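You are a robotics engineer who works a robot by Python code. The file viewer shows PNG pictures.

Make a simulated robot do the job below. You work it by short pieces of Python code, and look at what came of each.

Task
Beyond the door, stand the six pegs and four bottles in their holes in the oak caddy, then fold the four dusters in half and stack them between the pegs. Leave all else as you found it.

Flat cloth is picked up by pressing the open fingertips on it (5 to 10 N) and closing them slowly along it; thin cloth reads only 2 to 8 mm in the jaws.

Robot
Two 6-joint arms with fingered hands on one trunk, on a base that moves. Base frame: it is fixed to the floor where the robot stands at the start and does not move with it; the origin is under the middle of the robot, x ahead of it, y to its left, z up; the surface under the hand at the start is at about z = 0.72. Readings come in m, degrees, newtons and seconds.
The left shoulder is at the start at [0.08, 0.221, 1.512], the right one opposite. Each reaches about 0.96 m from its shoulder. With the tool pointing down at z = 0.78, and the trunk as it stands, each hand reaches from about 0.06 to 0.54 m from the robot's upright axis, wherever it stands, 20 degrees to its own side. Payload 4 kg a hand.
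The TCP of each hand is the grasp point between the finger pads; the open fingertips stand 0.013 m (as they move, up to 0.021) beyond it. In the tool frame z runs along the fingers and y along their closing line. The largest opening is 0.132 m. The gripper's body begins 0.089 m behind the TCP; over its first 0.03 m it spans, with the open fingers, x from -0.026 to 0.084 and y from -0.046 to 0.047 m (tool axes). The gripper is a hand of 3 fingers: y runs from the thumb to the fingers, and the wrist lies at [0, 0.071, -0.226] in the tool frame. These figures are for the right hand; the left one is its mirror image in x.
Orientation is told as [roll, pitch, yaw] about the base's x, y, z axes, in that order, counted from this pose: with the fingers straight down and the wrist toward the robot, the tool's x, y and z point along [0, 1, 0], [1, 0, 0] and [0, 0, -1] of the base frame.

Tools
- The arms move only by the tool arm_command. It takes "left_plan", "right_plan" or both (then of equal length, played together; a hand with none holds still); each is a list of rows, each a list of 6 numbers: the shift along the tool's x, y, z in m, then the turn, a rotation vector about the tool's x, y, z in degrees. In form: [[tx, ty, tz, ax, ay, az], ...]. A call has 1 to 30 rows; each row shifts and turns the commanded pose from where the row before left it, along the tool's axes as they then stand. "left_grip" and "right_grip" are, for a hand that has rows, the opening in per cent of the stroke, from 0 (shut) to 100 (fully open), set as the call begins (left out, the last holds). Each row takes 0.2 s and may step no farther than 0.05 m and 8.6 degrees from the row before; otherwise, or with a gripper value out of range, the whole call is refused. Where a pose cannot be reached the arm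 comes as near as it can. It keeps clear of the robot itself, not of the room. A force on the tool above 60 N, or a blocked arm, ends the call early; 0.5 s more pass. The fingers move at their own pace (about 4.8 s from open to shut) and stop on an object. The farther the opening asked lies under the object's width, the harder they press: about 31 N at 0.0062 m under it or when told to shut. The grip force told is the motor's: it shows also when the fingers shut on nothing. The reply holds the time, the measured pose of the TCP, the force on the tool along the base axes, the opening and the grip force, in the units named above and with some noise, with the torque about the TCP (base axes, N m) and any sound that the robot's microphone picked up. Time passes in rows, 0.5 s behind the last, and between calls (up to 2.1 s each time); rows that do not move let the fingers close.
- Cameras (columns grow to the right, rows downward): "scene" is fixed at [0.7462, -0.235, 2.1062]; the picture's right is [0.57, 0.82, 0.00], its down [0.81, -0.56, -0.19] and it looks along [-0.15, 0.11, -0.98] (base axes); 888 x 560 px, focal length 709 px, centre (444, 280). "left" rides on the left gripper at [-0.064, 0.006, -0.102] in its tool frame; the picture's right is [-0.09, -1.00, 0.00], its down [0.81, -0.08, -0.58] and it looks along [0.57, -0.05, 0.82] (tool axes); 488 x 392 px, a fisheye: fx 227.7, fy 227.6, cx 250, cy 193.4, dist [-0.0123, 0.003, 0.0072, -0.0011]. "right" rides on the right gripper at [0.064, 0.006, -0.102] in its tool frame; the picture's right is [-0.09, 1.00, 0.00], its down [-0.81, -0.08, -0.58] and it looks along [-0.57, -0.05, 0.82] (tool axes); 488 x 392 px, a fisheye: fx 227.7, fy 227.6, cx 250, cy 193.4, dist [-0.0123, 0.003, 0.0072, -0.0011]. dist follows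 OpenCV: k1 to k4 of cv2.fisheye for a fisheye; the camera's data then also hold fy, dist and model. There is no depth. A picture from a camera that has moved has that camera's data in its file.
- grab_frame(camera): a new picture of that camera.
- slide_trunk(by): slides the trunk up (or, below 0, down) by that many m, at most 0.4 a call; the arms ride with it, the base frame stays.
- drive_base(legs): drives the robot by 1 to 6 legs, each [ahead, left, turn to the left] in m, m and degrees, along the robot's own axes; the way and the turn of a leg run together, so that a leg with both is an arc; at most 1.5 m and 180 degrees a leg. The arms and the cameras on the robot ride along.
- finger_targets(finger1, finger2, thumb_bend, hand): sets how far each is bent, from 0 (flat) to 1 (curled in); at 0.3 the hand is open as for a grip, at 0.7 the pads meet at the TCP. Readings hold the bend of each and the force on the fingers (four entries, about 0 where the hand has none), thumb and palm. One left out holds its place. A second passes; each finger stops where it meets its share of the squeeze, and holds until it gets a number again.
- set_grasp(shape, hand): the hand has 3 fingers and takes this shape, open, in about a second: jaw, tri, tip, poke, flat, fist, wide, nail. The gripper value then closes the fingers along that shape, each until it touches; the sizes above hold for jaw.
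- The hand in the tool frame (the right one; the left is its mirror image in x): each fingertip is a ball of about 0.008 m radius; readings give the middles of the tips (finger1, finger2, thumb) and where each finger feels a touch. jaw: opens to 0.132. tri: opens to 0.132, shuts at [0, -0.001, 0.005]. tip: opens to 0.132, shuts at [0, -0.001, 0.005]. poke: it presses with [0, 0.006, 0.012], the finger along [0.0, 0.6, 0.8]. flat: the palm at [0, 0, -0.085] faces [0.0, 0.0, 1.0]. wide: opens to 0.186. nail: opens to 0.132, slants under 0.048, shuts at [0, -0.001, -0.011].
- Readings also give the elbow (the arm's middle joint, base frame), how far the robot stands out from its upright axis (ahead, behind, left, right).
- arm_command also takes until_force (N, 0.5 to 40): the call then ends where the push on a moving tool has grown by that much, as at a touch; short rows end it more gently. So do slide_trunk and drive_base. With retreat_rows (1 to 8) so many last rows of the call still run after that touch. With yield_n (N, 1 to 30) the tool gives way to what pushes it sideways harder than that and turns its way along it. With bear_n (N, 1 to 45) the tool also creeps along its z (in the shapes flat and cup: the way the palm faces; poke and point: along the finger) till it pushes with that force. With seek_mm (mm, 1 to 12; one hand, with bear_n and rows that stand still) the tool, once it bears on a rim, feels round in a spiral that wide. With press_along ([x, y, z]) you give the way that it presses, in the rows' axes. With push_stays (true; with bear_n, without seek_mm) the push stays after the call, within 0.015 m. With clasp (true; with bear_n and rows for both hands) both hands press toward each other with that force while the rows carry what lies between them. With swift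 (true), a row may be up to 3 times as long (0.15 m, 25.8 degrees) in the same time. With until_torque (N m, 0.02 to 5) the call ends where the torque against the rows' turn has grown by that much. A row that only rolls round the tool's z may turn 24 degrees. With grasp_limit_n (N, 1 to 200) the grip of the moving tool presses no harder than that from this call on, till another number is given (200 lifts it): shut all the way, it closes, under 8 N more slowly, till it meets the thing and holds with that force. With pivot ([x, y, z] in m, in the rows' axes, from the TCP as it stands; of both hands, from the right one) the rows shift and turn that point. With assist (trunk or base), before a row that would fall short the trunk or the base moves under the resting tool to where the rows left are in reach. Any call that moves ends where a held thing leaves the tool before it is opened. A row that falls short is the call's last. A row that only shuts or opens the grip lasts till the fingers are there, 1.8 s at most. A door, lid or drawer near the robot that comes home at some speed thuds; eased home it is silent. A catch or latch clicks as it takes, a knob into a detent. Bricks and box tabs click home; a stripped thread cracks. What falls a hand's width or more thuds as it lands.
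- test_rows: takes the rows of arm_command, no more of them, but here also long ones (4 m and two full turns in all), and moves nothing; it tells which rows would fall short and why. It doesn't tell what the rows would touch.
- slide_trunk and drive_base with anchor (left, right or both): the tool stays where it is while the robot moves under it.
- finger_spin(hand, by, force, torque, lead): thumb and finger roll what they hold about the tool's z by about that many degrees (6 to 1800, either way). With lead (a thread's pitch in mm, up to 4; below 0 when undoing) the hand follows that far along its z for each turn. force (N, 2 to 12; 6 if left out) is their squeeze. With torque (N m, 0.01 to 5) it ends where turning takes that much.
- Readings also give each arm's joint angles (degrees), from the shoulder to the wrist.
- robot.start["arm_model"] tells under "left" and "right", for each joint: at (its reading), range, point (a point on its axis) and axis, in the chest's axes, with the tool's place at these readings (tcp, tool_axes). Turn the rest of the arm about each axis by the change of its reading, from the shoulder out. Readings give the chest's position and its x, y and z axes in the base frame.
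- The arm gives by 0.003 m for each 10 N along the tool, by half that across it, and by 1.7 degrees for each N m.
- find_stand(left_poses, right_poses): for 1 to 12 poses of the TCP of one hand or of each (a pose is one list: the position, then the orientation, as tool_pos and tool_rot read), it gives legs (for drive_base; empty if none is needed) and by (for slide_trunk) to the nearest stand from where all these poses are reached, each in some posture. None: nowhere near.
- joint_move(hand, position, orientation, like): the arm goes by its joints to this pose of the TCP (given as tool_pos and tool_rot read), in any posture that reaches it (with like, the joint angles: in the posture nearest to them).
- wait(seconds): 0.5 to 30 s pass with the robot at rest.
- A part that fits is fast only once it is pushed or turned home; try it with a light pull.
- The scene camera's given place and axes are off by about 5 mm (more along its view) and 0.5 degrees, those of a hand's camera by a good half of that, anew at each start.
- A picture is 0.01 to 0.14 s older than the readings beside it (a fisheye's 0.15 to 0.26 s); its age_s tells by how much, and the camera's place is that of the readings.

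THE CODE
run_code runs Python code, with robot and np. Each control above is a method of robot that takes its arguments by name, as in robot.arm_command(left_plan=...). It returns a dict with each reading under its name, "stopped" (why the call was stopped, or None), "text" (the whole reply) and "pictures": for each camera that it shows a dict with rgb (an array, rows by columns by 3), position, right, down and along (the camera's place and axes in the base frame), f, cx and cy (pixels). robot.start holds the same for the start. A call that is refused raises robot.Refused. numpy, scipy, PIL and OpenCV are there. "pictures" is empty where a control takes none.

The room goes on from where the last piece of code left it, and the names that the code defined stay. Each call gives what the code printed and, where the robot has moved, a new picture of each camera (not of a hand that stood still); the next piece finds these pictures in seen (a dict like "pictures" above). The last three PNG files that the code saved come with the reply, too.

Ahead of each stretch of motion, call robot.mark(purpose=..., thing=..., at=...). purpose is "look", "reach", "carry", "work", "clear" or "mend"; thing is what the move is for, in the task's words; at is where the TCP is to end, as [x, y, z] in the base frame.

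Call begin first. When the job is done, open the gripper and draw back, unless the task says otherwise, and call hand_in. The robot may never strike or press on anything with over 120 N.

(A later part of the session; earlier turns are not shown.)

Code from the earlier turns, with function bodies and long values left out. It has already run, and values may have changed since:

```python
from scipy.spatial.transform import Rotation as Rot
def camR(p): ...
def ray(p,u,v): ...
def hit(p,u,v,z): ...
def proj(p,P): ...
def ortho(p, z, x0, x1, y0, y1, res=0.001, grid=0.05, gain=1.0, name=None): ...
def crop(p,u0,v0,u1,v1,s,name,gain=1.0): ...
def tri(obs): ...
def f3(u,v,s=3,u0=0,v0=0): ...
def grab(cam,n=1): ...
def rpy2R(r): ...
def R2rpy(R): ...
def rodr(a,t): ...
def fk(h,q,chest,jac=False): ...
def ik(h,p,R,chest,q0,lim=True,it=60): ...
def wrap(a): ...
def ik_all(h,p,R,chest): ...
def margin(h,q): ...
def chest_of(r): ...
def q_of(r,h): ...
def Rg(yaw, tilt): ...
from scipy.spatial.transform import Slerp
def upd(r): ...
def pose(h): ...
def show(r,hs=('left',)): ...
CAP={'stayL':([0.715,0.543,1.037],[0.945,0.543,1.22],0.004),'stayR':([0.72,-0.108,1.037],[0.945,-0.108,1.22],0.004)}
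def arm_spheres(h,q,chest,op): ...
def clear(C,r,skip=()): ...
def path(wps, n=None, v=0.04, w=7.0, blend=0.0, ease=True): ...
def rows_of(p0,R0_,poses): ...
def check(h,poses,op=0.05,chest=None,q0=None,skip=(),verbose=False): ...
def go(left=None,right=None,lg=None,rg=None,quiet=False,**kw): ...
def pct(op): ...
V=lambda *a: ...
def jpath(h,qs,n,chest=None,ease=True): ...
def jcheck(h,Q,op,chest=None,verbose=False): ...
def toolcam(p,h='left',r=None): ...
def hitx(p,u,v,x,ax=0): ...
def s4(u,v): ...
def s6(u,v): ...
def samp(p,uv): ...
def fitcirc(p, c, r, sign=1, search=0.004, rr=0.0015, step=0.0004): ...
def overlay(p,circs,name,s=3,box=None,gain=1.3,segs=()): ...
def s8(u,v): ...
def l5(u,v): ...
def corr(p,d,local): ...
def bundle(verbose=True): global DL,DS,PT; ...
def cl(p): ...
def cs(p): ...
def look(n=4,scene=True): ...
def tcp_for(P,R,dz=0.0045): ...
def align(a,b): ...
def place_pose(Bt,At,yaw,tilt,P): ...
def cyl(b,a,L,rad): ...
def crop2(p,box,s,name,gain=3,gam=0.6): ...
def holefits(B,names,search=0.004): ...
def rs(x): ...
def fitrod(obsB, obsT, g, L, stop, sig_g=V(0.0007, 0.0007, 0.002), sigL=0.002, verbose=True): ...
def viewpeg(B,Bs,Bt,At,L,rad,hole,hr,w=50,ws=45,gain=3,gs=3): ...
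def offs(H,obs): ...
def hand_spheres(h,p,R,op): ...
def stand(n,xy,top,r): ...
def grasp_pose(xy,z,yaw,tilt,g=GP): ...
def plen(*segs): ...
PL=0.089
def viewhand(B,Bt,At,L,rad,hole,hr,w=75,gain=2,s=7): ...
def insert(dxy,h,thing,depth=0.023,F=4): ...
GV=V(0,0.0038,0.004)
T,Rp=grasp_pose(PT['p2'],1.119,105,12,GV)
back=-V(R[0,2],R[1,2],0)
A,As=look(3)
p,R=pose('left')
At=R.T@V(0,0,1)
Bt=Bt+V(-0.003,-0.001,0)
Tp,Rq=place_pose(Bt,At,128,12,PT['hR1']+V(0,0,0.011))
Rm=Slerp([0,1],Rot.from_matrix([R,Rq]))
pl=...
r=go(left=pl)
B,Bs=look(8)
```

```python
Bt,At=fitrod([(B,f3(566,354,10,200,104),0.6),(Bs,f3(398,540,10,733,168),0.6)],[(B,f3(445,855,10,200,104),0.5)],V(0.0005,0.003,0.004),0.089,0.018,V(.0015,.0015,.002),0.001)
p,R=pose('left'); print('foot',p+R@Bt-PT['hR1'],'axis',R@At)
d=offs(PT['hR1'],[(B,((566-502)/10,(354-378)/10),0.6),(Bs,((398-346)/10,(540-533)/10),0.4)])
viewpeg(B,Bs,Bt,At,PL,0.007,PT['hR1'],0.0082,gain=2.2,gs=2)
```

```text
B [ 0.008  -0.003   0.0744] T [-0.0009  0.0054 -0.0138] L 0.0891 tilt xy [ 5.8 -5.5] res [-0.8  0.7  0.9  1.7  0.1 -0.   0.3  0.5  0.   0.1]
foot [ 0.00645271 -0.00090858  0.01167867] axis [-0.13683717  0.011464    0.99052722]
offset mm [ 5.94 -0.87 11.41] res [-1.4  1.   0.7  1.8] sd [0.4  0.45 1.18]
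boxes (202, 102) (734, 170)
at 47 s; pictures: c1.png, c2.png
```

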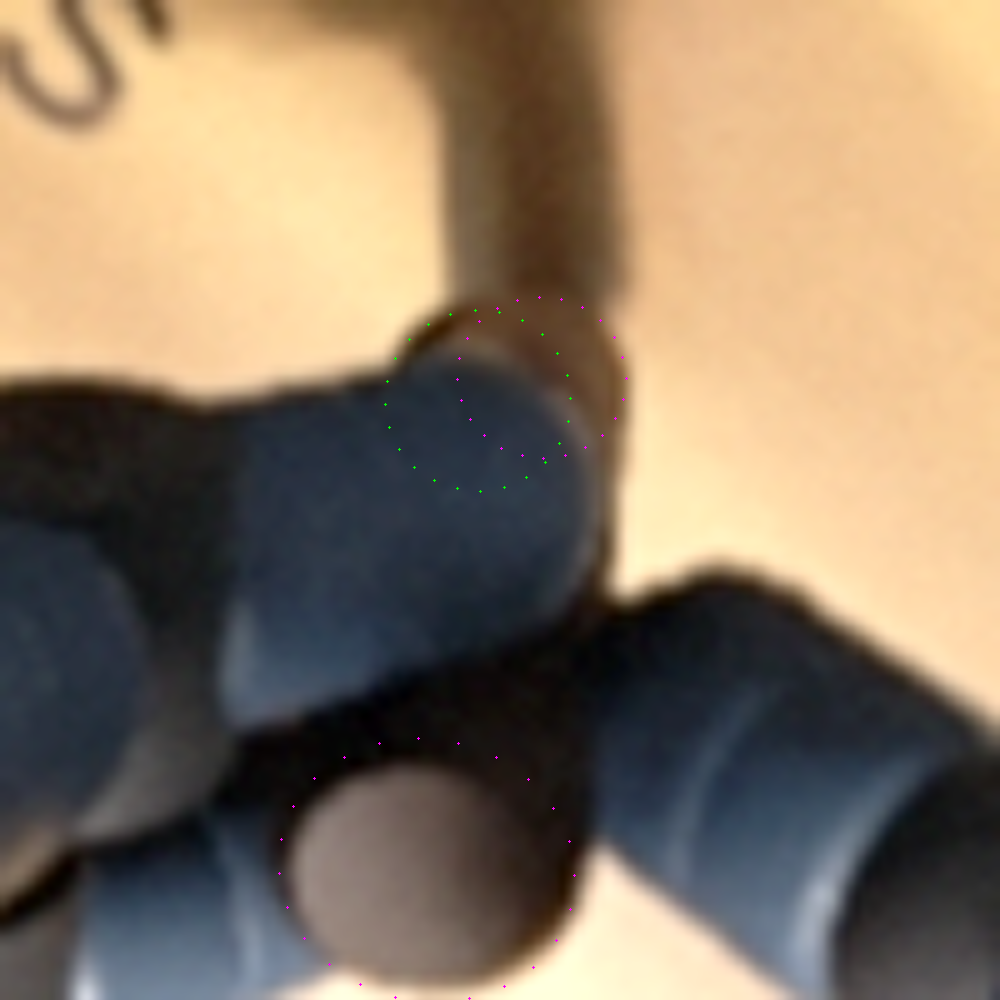

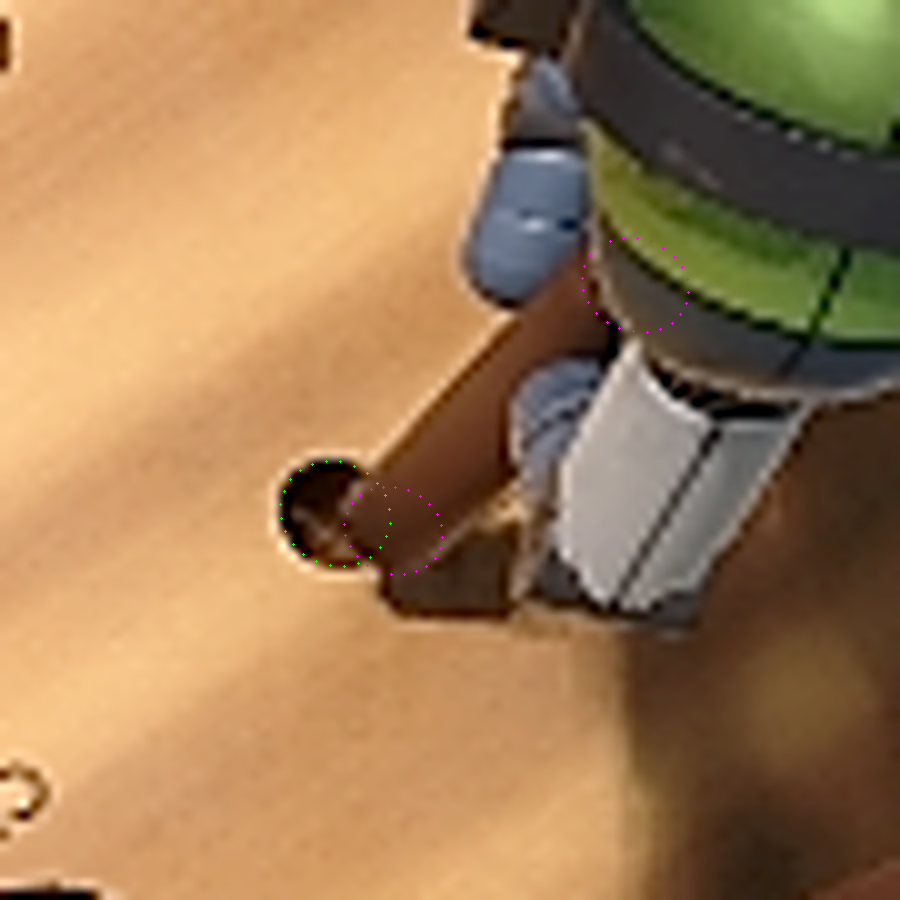

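```python
def insert2(Bt,At,off,thing,depth=0.023,F=4,maxrot=True):
    # off: foot minus hole centre (base axes)
    p,R=pose('left'); foot=p+R@Bt; H=foot-np.array(off); Rn=align(R@At,V(0,0,1))@R
    Rm=Slerp([0,1],Rot.from_matrix([R,Rn])); h=off[2]
    ang=np.degrees(np.arccos(np.clip((R@At)[2],-1,1))); k=max(2,int(np.ceil(ang/4)))
    pl=[]
    for i in range(1,k+1):
        s=i/k; Ri=Rm(s).as_matrix(); f=foot+(H+V(0,0,min(h,0.005))-foot)*s; pl.append((f-Ri@Bt,Ri))
    for z in np.linspace(0.001,-depth-0.004,7): pl.append((H+V(0,0,z)-Rn@Bt,Rn))
    check('left',pl,0.02,skip=('caddy','shelf'))
    robot.mark(purpose='carry',thing=thing,at=(H+V(0,0,-depth)-Rn@Bt).round(3).tolist())
    r=go(left=pl,until_force=F); p,R=pose('left'); print('foot-hole',(p+R@Bt-H).round(4),r.get('left_touch')); return r
r=insert2(Bt,At,V(0.0058,-0.0009,0.0114),'third peg')
B,Bs=look(3); crop2(Bs,(733,168,823,258),8,'c2.png',2,0.7)
```

```text
left: n=9 ik_err=0.0000 jmargin=19 maxjstep=5 clear=(np.float64(0.058), 'hR2', 20, 8) qend=[ 12.  39.  75.  29. -93. 120.]
t=49.5 stop=stopped in row 9 (left hand): the force on the tool changed by as much as was asked; the commanded pose now lies on the row's line, as far along as the tool got
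 left: p=[0.7934, 0.3226, 1.1247] rot=[-6.0, -5.2, 127.6] F=[1.2, 1.0, 1.1] open=0.0059 gf=12.0 q=[12.0, 39.0, 77.0, 29.0, -94.0, 120.0]
foot-hole [ 0.001  -0.0002 -0.0214] [[-0.0056, 0.0048, 0.0024], [0.0078, 0.0092, 0.0044], [0.0009, -0.0042, 0.0035]]
at 50 s; pictures: scene, left, c2.png
```

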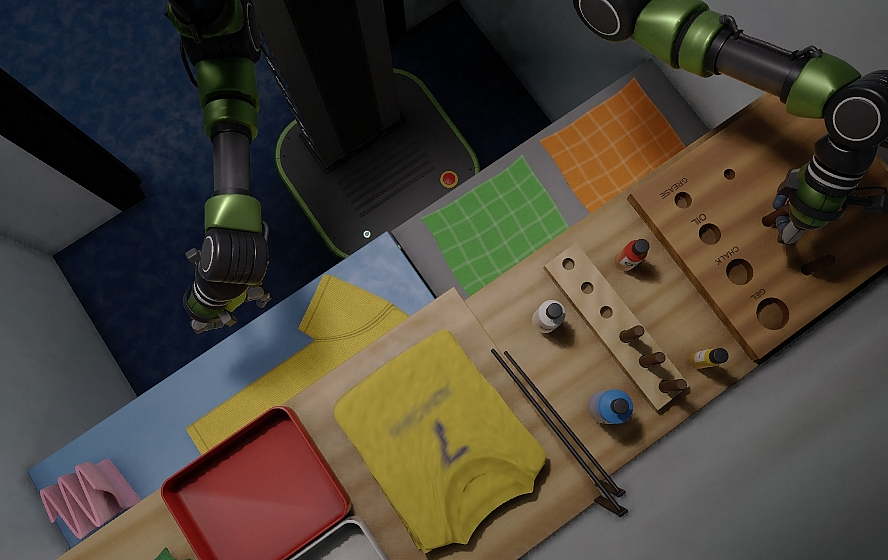

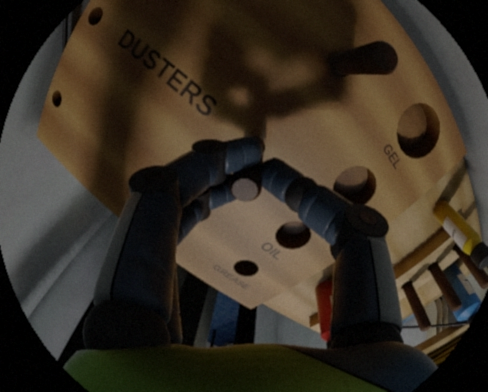

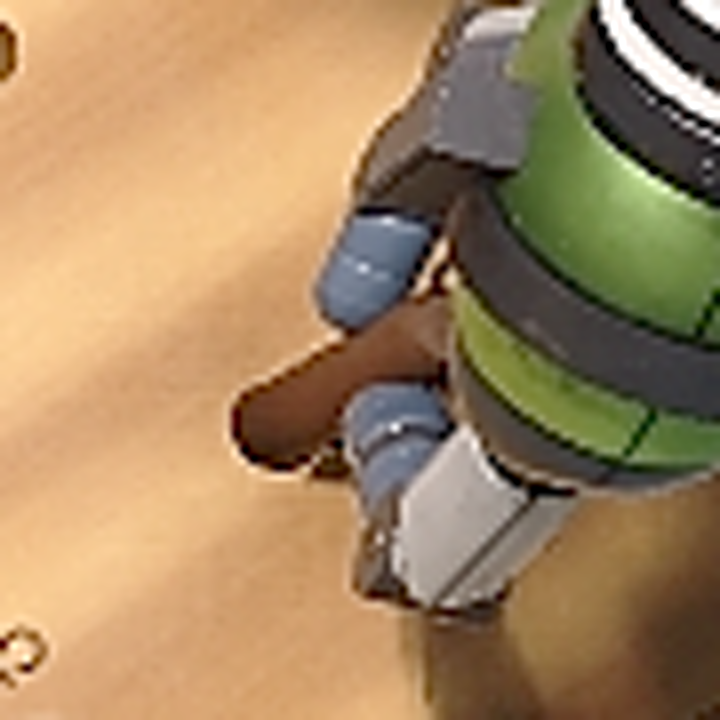

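```python
stand('hR1',PT['hR1'],1.138,0.007)
GP=V(0,-0.0008,0.004)
p,R=pose('left')
T,Rp=grasp_pose(PT['p3'],1.116,91,76,GP)
pl=[(p,R),(p,R)]+path([(p,R),(p+V(0,0,0.045),R),(V(0.785,0.17,1.21),Rg(105,50)),(T+V(-0.012,0.004,0.08),Rp),(T+V(-0.004,0,0.035),Rp)],v=0.04,w=7.5,blend=0.6)
check('left',pl[:4],0.03,skip=['hR1']); check('left',pl[4:],0.03,skip=['p3'])
robot.mark(purpose='reach',thing='fourth peg',at=T.round(3).tolist())
r=go(left=pl,lg=pct(0.03)); print(T)
A,As=look(4)
overlay(A,[(PT['p3'],0.0061),(V(*PT['p3'][:2],1.062),0.009),(V(*PT['p2'][:2],1.062),0.009)],'c1.png',6,(180,150,320,330))
crop2(As,(530,220,700,400),5,'c2.png',1.5,0.8)
```

```text
left: n=4 ik_err=0.0000 jmargin=17 maxjstep=5 clear=(np.float64(0.039), 'caddy', 23, 1) qend=[ 11.  40.  82.  29. -98. 122.]
left: n=12 ik_err=0.0001 jmargin=19 maxjstep=13 clear=(np.float64(0.018), 'redcap', 2, 11) qend=[-15.   8.  99.  44. -37.  56.]
t=54.0 stop=None
 left: p=[0.7969, 0.0476, 1.1516] rot=[-76.0, -0.1, 91.4] F=[1.9, 1.7, 3.4] open=0.0293 gf=0.1 q=[-15.0, 7.0, 100.0, 43.0, -37.0, 57.0]
[0.80104992 0.04767819 1.11696769]
at 54 s; pictures: scene, left, c1.png, c2.png
```

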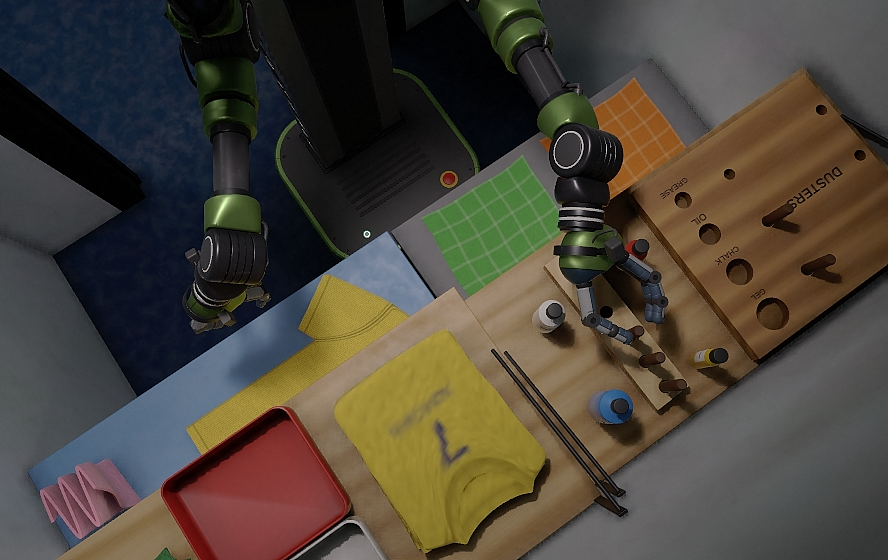

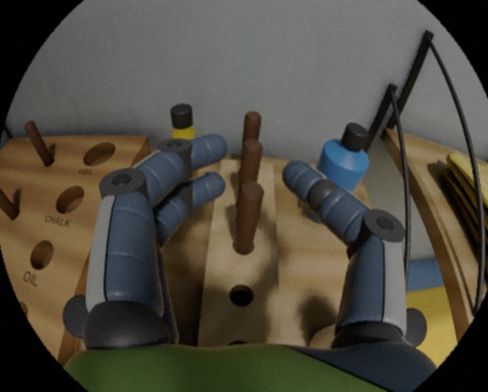

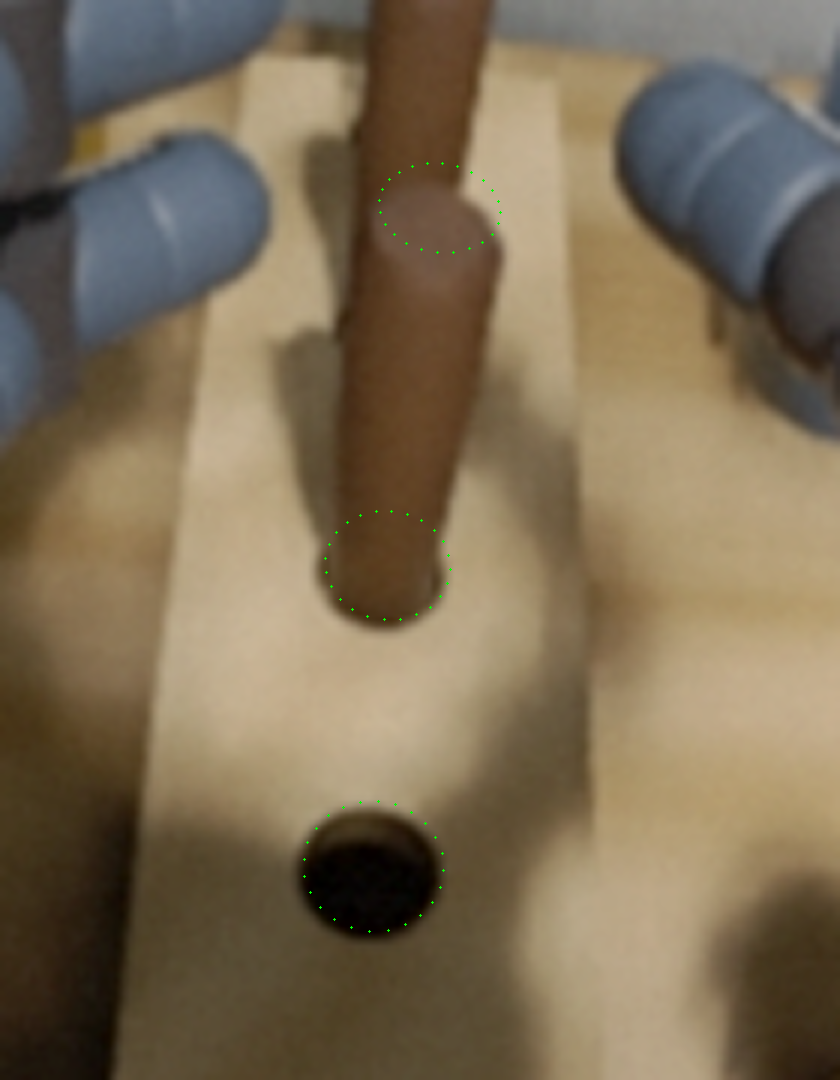

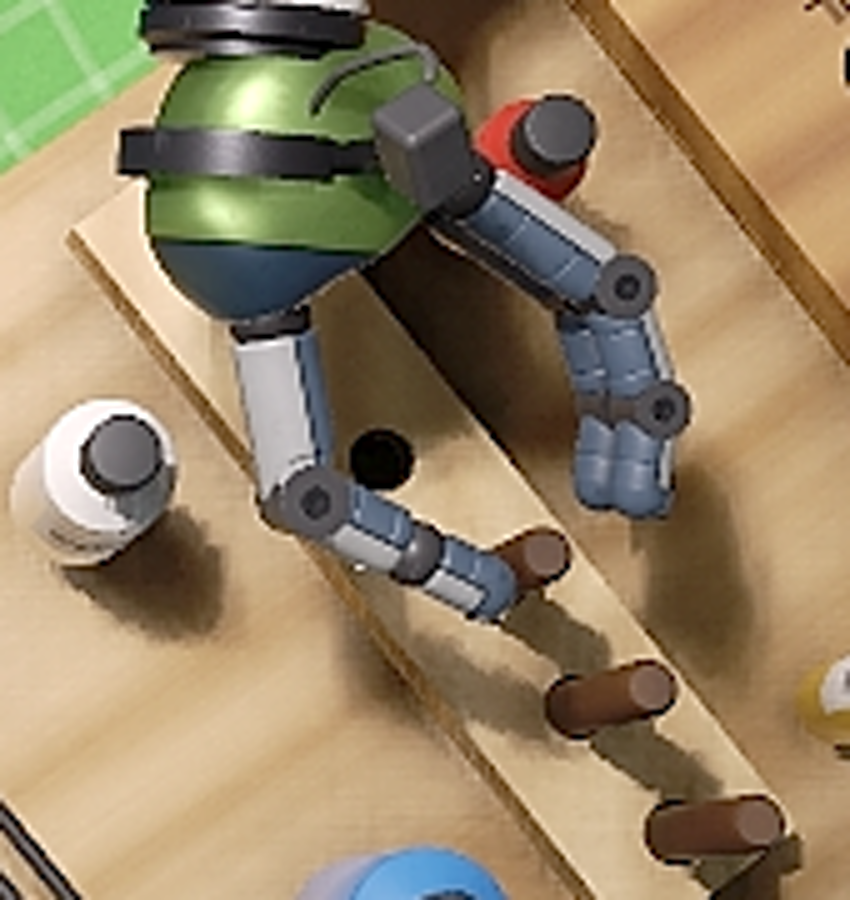

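```python
T=T+V(-0.0012,0.0006,0)
p,R=pose('left')
pl=path([(p,R),(T,Rp)],v=0.016); check('left',pl,0.03,skip=['p3'])
r=go(left=pl)
r=upd(robot.arm_command(left_plan=[[0]*6],left_grip=0,grasp_limit_n=12)); show(r); print(r.get('left_touch'),r['left_fingertips'],r['left_finger forces'])
B,Bs=look(4)
p,R=pose('left')
Bt=R.T@(V(*PT['p3'][:2],1.137-PL)+V(-0.0012,0.0006,0)-p); At=R.T@V(0,0,1)
viewhand(B,Bt,At,PL,0.007,V(*PT['p3'][:2],1.062),0.009,w=75,gain=1.6,s=6)
```

```text
left: n=4 ik_err=0.0000 jmargin=49 maxjstep=3 clear=(np.float64(0.011), 'red', 2, 3) qend=[-14.   7.  93.  50. -33.  49.]
t=55.3 stop=None
 left: p=[0.8007, 0.0483, 1.1168] rot=[-75.8, 0.0, 90.8] F=[2.0, 2.2, 2.2] open=0.0293 gf=0.1 q=[-14.0, 7.0, 94.0, 50.0, -34.0, 49.0]
t=57.0 stop=None
 left: p=[0.8005, 0.048, 1.1169] rot=[-75.8, 0.0, 90.8] F=[2.1, 2.3, 2.5] open=0.0109 gf=12.1 q=[-14.0, 7.0, 94.0, 50.0, -34.0, 49.0]
[[-0.011, 0.0061, 0.0054], [0.0105, 0.0071, 0.0066], [0.0, -0.0078, 0.0056]] [[-0.0117, 0.0131, 0.0056], [0.0117, 0.0126, 0.005], [0.0, -0.0139, 0.0049]] [6.6, 5.3, 0.0, 0.0, 11.9, 0.0]
box (175, 129) 6
at 57 s; pictures: scene, left, c1.png
```

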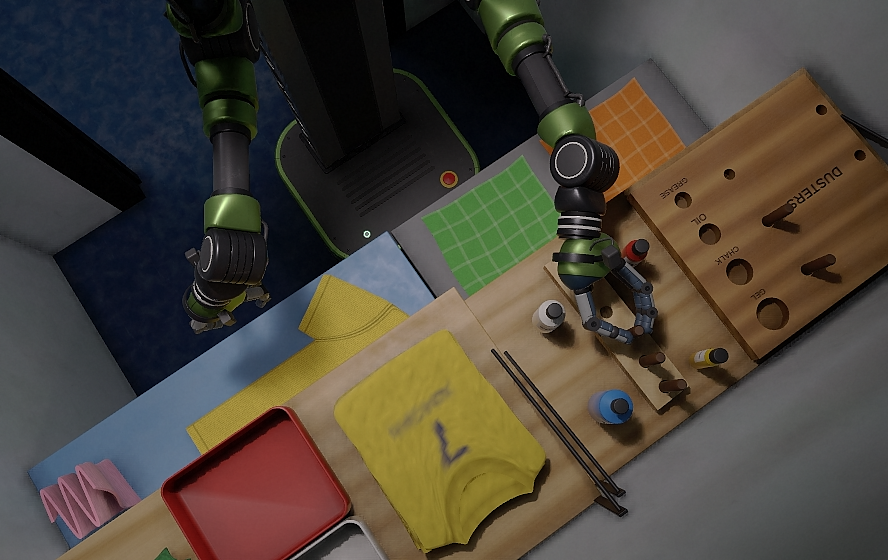

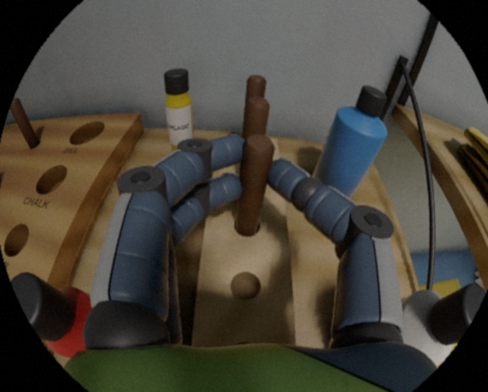

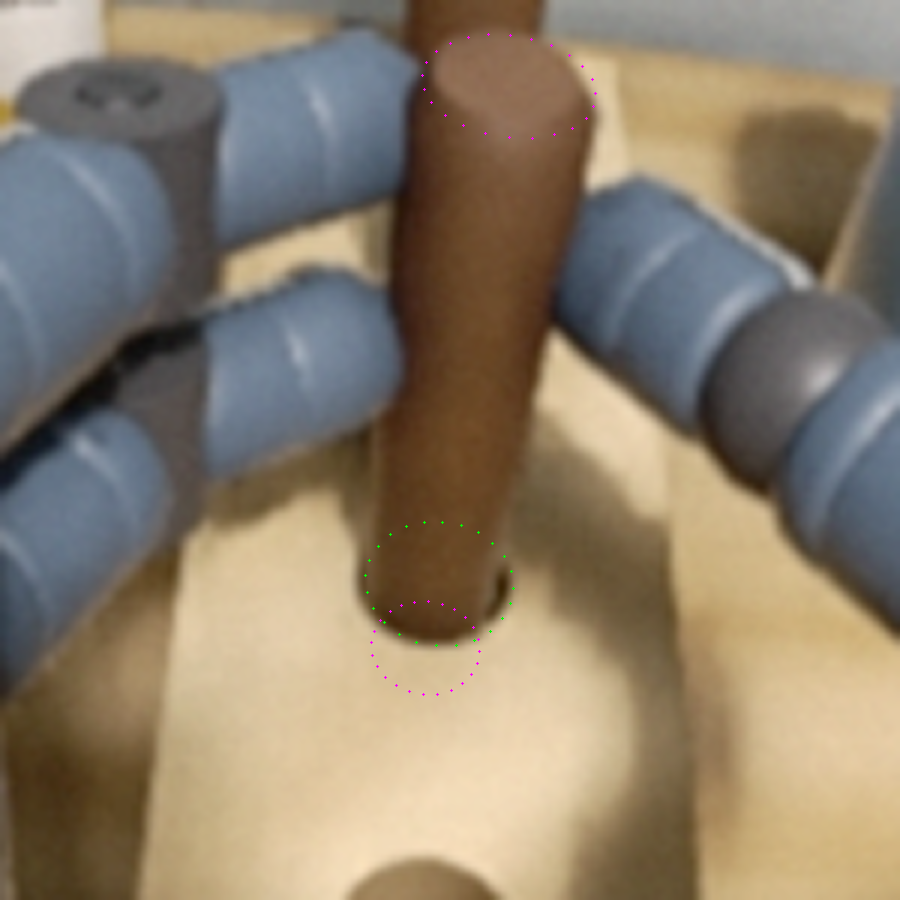

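```python
del CAP['p3']
PT['hL1']=PT['hL1']+V(-0.001,-0.001,0); PT['hL0']=PT['hL0']+V(-0.0007,-0.001,0)
p,R=pose('left')
Tp,Rq=place_pose(Bt,At,125,76,PT['hL1']+V(0,0,0.010))
Rm=Slerp([0,1],Rot.from_matrix([R,Rq]))
pl=path([(p,R),(p+V(0,0,0.045),R),(p+V(-0.003,0.008,0.103),R),(V(0.765,0.33,1.222),Rm(0.75).as_matrix()),(Tp+V(-0.01,-0.035,0.03),Rq),(Tp,Rq)],v=0.042,blend=0.6)
check('left',pl,0.015)
print([ (pp+RR@Bt).round(3).tolist() for pp,RR in pl])
robot.mark(purpose='carry',thing='fourth peg',at=Tp.round(3).tolist())
r=go(left=pl); print(Tp,R2rpy(Rq),r.get('left_touch'))
B,Bs=look(10)
viewhand(B,Bt,At,PL,0.007,PT['hL1'],0.0082,gain=2.5)
p,R=pose('left'); print('pred foot',proj(B,p+R@Bt),p+R@Bt,'hole',proj(B,PT['hL1']))
hf=holefits(B,['hL1','hL0']); print(proj(B,hf['hL1'][0]))
crop2(B,(220,218,270,268),20,'c2.png',3.5,0.7); crop2(Bs,(828,110,888,180),14,'c3.png',2.5,0.7); print(proj(Bs,PT['hL1']))
```

```text
left: n=15 ik_err=0.0000 jmargin=31 maxjstep=7 clear=(np.float64(0.017), 'redcap', 2, 0) qend=[ 28.  12.  93.  55. -43.  46.]
[[0.804, 0.048, 1.069], [0.803, 0.05, 1.109], [0.8, 0.061, 1.144], [0.796, 0.095, 1.151], [0.791, 0.136, 1.152], [0.786, 0.177, 1.152], [0.782, 0.218, 1.152], [0.777, 0.259, 1.153], [0.772, 0.3, 1.153], [0.769, 0.341, 1.149], [0.772, 0.38, 1.138], [0.775, 0.419, 1.127], [0.778, 0.458, 1.114], [0.784, 0.492, 1.094], [0.789, 0.507, 1.081]]
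t=60.6 stop=None
 left: p=[0.785, 0.5067, 1.1492] rot=[-75.8, 0.1, 125.1] F=[2.6, 2.8, 0.4] open=0.0101 gf=12.1 q=[29.0, 12.0, 93.0, 55.0, -43.0, 46.0]
[0.78575277 0.50592856 1.14980104] [-75.8   0.  125. ] [[-0.0106, 0.0066, 0.005], [0.0109, 0.0069, 0.0057], [0.0015, -0.0087, 0.005]]
box (175, 130) 7
pred foot [245.92599544 236.59037545] [0.78800521 0.50805495 1.08030098] hole [246.19746    242.17920608]
hL1 d [-0.6 -0.3  0. ] r 8.4 q 0.53
hL0 d [-3.7 -4.6  0. ] r 7.6 q 0.31
[246.04850915 242.88451262]
[858.52443633 154.7045928 ]
at 61 s; pictures: scene, left, c1.png, c2.png, c3.png
```

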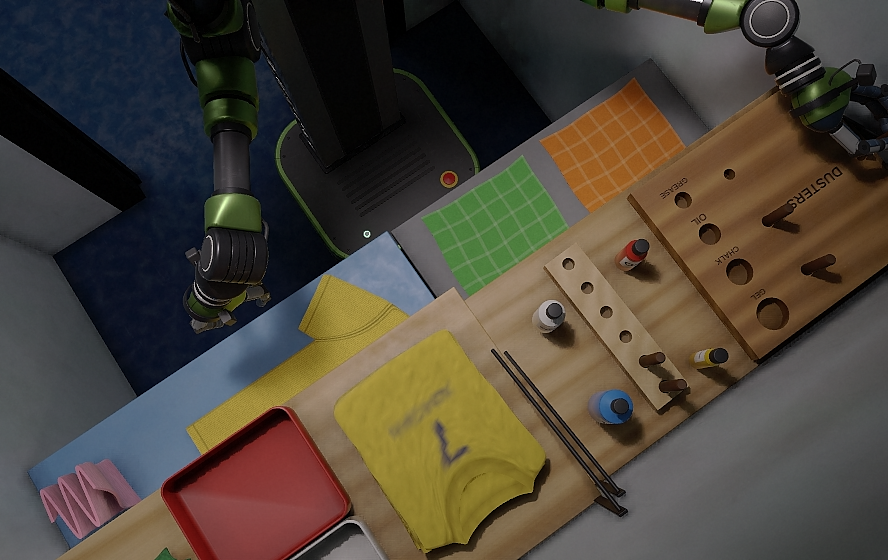

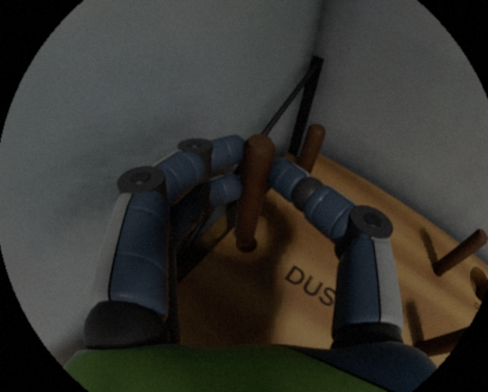

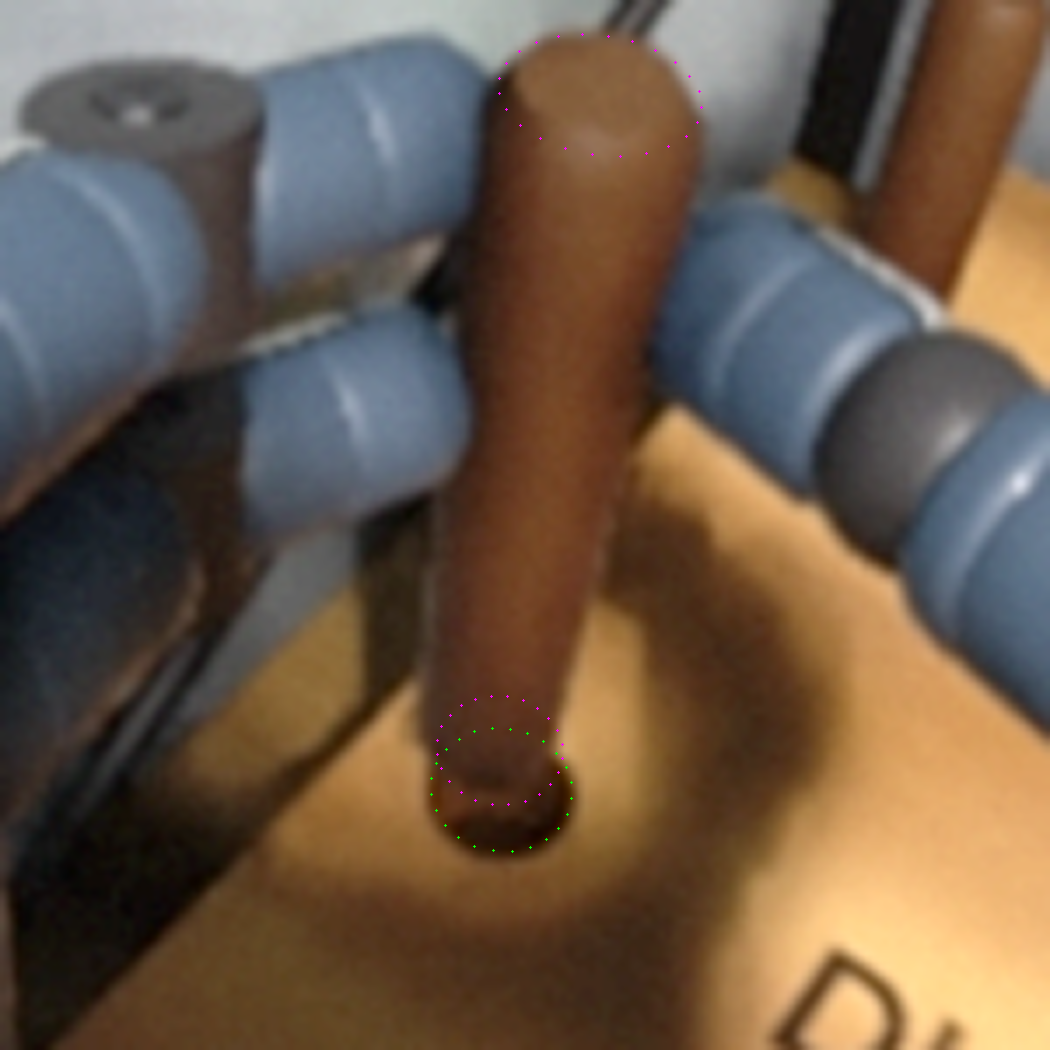

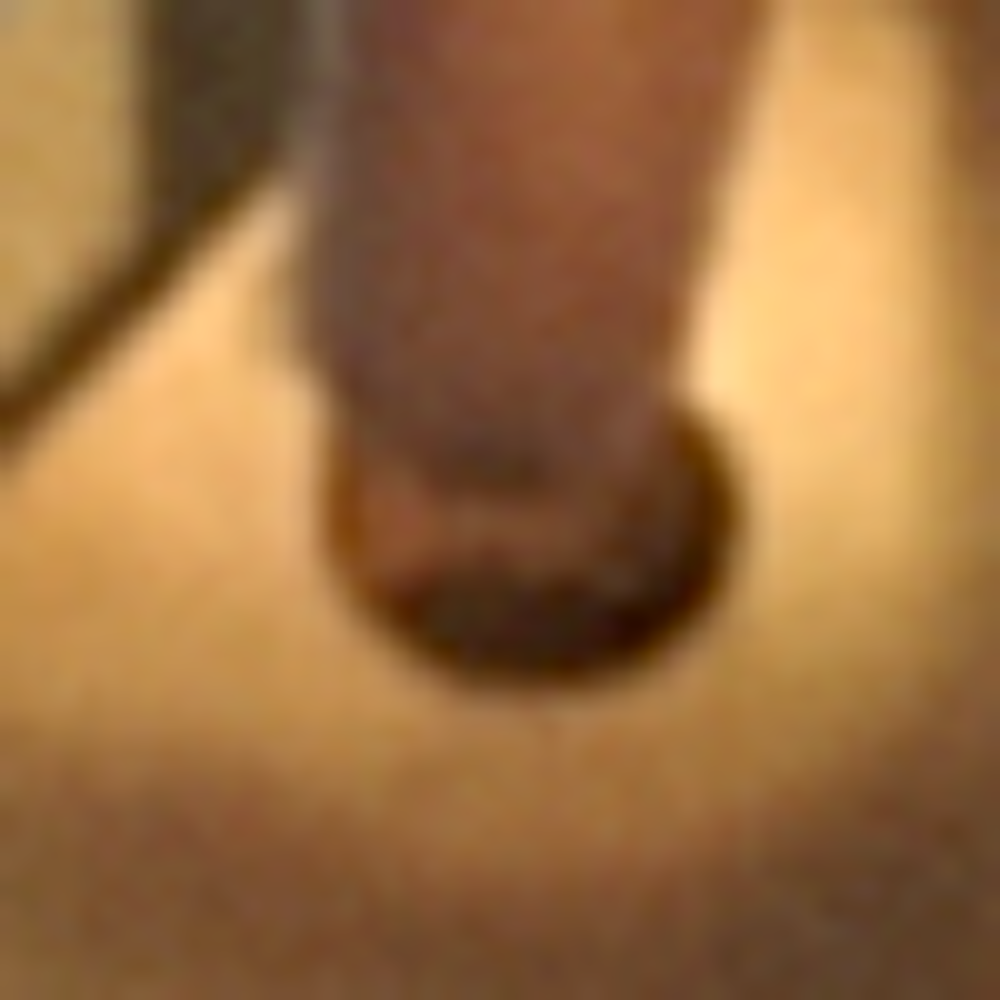

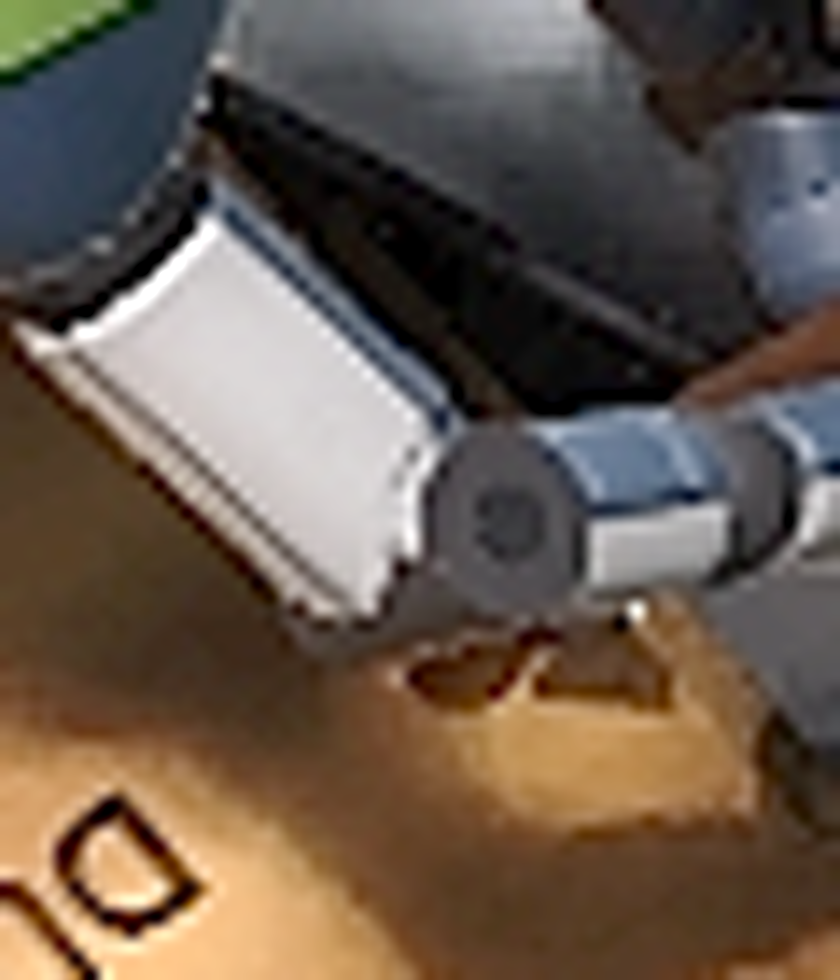

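```python
r=insert((-0.0008,-0.0026),0.0095,'fourth peg')
B=look(3,False); crop2(B,(175,120,325,270),5,'c1.png',3,0.7)
```

```text
t=63.1 stop=stopped in row 9 (left hand): the force on the tool changed by as much as was asked; the commanded pose now lies on the row's line, as far along as the tool got
 left: p=[0.7856, 0.5044, 1.1186] rot=[-75.8, 0.1, 125.1] F=[2.3, 3.4, 1.9] open=0.0105 gf=12.5 q=[28.0, 11.0, 89.0, 59.0, -40.0, 40.0]
depth in hole 0.0211 [[-0.011, 0.0069, 0.0051], [0.0109, 0.0073, 0.0057], [-0.0001, -0.0075, 0.0051]]
at 63 s; pictures: scene, left, c1.png
```

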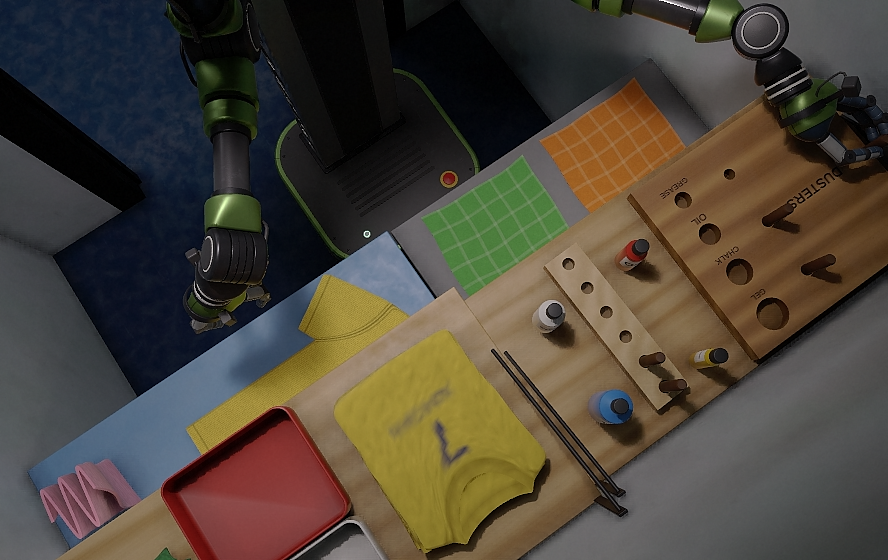

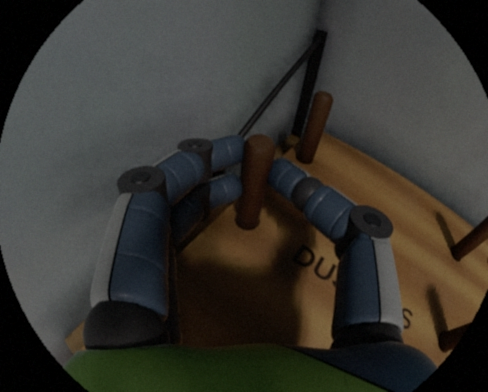

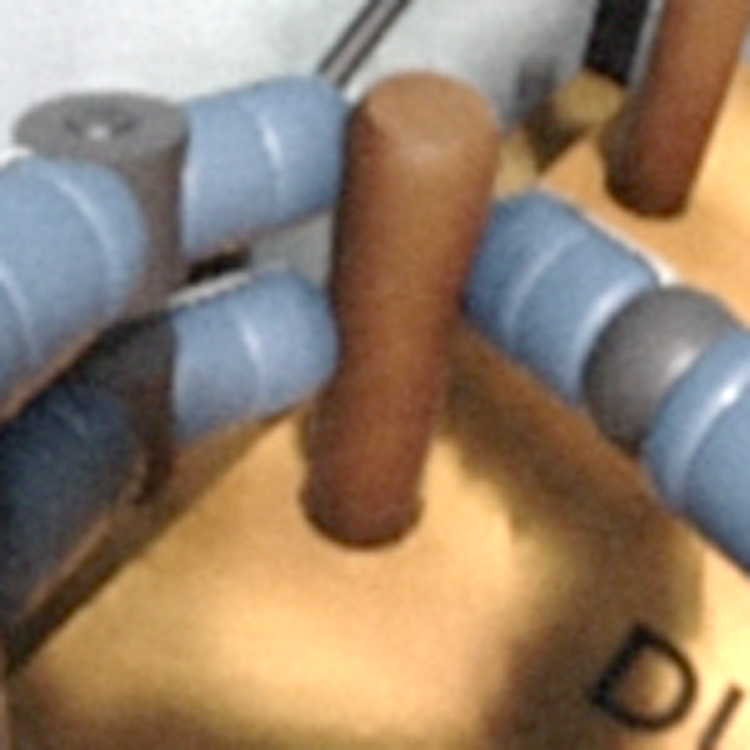

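```python
stand('hL1',PT['hL1'],1.138,0.007)
p,R=pose('left'); back=-V(R[0,2],R[1,2],0)
T,Rp=grasp_pose(PT['p4']+V(-0.0008,0.0004,0),1.116,91.5,74,GP)
pl=[(p,R),(p,R)]+path([(p,R),(p+back*0.03+V(0,0,0.03),R),(V(0.775,0.36,1.195),Rg(115,75)),(T+V(-0.025,0.02,0.08),Rg(93,74)),(T+V(-0.005,0,0.04),Rp),(T,Rp)],v=0.04,w=7.5,blend=0.6)
check('left',pl[:4],0.03,skip=['hL1']); check('left',pl[4:],0.03,skip=['p4'])
robot.mark(purpose='reach',thing='fifth peg',at=T.round(3).tolist())
r=go(left=pl,lg=pct(0.03)); print(T)
A=look(4,False)
p,R=pose('left'); print('peg in tool',R.T@(V(*PT['p4'][:2],1.116)-p))
overlay(A,[(PT['p4'],0.0061),(V(*PT['p4'][:2],1.062),0.009),(V(*PT['p3'][:2],1.062),0.009)],'c1.png',5,(180,120,320,310),gain=1.6)
```

```text
left: n=4 ik_err=0.0000 jmargin=47 maxjstep=7 clear=(np.float64(0.019), 'wallL', 13, 1) qend=[ 26.   7. 100.  52. -43.  49.]
left: n=14 ik_err=0.0000 jmargin=37 maxjstep=14 clear=(np.float64(0.019), 'redcap', 29, 13) qend=[-13.  15.  85.  51. -34.  49.]
t=68.3 stop=None
 left: p=[0.8439, 0.049, 1.1162] rot=[-74.1, -0.3, 91.7] F=[1.9, 1.2, 2.5] open=0.0296 gf=0.1 q=[-13.0, 14.0, 86.0, 50.0, -34.0, 50.0]
[0.8454589  0.04974121 1.11710255]
peg in tool [-0.00151173 -0.00054338  0.00602664]
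at 68 s; pictures: scene, left, c1.png
```

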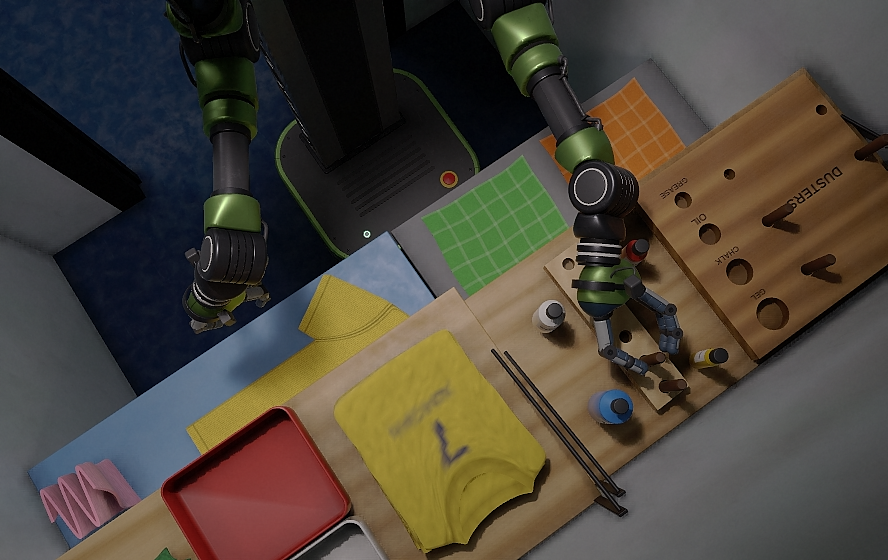

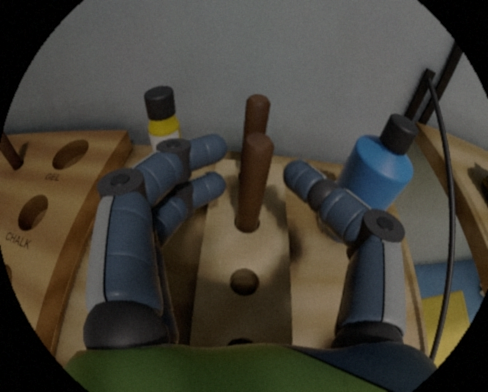

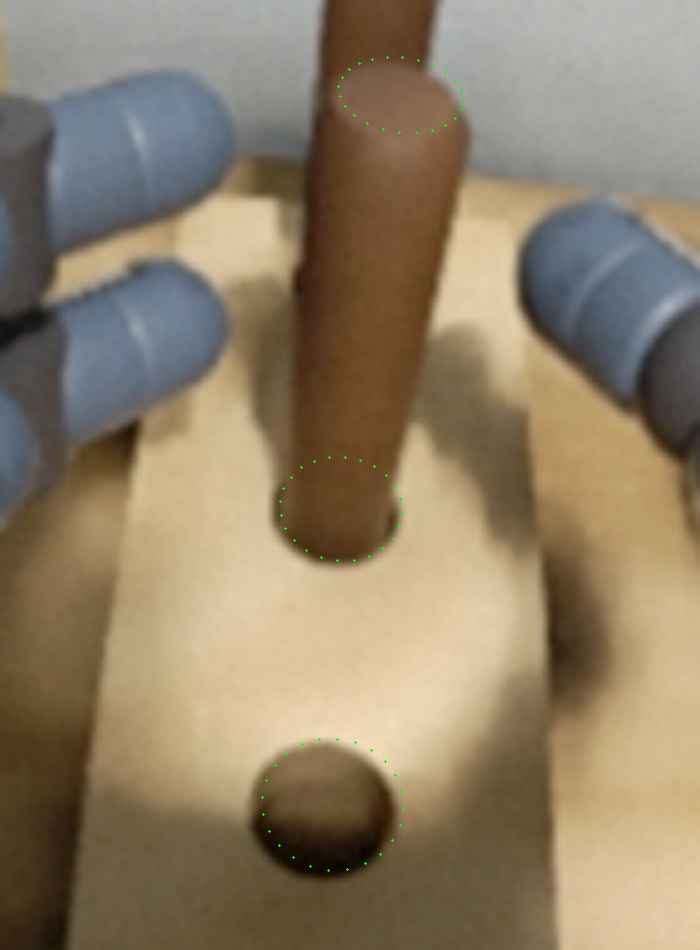

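```python
r=upd(robot.arm_command(left_plan=[[0,0,0.0013,0,0,0]]+[[0]*6]*4,left_grip=0,grasp_limit_n=12)); show(r); print(r.get('left_touch'),r['left_finger forces'])
assert r['left_finger_force']>6 and 0.008<r['left_opening']<0.017
del CAP['p4']
p,R=pose('left')
Bt=R.T@(V(*PT['p4'][:2],1.137-PL)+V(-0.0003,0.0012,0)-p); At=R.T@V(0,0,1)
Tp,Rq=place_pose(Bt,At,127,74,PT['hL0']+V(0,0,0.010))
Rm=Slerp([0,1],Rot.from_matrix([R,Rq]))
pl=path([(p,R),(p+V(0,0,0.045),R),(p+V(-0.008,0.008,0.103),R),(V(0.73,0.31,1.218),Rm(0.7).as_matrix()),(Tp+V(-0.005,-0.035,0.03),Rq),(Tp,Rq)],v=0.042,blend=0.6)
check('left',pl,0.015)
print([ (pp+RR@Bt).round(3).tolist() for pp,RR in pl])
robot.mark(purpose='carry',thing='fifth peg',at=Tp.round(3).tolist())
r=go(left=pl); print(Tp,R2rpy(Rq),r.get('left_touch'))
B,Bs=look(10)
viewhand(B,Bt,At,PL,0.007,PT['hL0'],0.0082,gain=2.5,s=6)
p,R=pose('left'); print('pred foot',proj(B,p+R@Bt),p+R@Bt,'hole',proj(B,PT['hL0']))
hf=holefits(B,['hL0']); print(proj(B,hf['hL0'][0]))
crop2(B,(220,213,270,263),20,'c2.png',3.5,0.7)
```

```text
t=69.8 stop=None
 left: p=[0.8451, 0.0486, 1.1162] rot=[-74.1, -0.3, 91.7] F=[1.8, 1.2, 2.7] open=0.0109 gf=12.1 q=[-13.0, 14.0, 86.0, 50.0, -34.0, 50.0]
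[[-0.011, 0.0099, 0.0041], [0.0114, 0.0095, 0.0056], [0.0001, -0.0061, 0.0049]] [5.8, 6.0, 0.0, 0.0, 11.8, 0.0]
left: n=16 ik_err=0.0000 jmargin=25 maxjstep=7 clear=(np.float64(0.025), 'wallL', 13, 15) qend=[ 34.   1. 108.  53. -48.  50.]
[[0.85, 0.05, 1.068], [0.848, 0.052, 1.107], [0.841, 0.061, 1.141], [0.828, 0.09, 1.151], [0.813, 0.127, 1.151], [0.797, 0.163, 1.151], [0.782, 0.2, 1.15], [0.766, 0.237, 1.15], [0.751, 0.274, 1.15], [0.736, 0.31, 1.149], [0.725, 0.348, 1.141], [0.716, 0.385, 1.132], [0.706, 0.423, 1.123], [0.697, 0.46, 1.113], [0.697, 0.493, 1.094], [0.699, 0.508, 1.081]]
t=73.6 stop=None
 left: p=[0.6979, 0.5054, 1.1478] rot=[-73.8, -0.1, 126.7] F=[2.8, 2.4, 0.3] open=0.0109 gf=12.2 q=[34.0, 1.0, 108.0, 53.0, -49.0, 49.0]
[0.69553807 0.50388648 1.14913047] [-74.1        -0.3       127.0002618] [[-0.011, 0.0102, 0.0038], [0.0114, 0.0083, 0.0058], [-0.0002, -0.0066, 0.005]]
box (173, 126) 6
pred foot [244.71476144 231.93756456] [0.70091274 0.50872252 1.07957259] hole [243.28343822 239.65467887]
hL0 d [-0.5  0.7  0. ] r 8.5 q 0.55
[242.22181707 239.56224358]
at 74 s; pictures: scene, left, c1.png, c2.png
```

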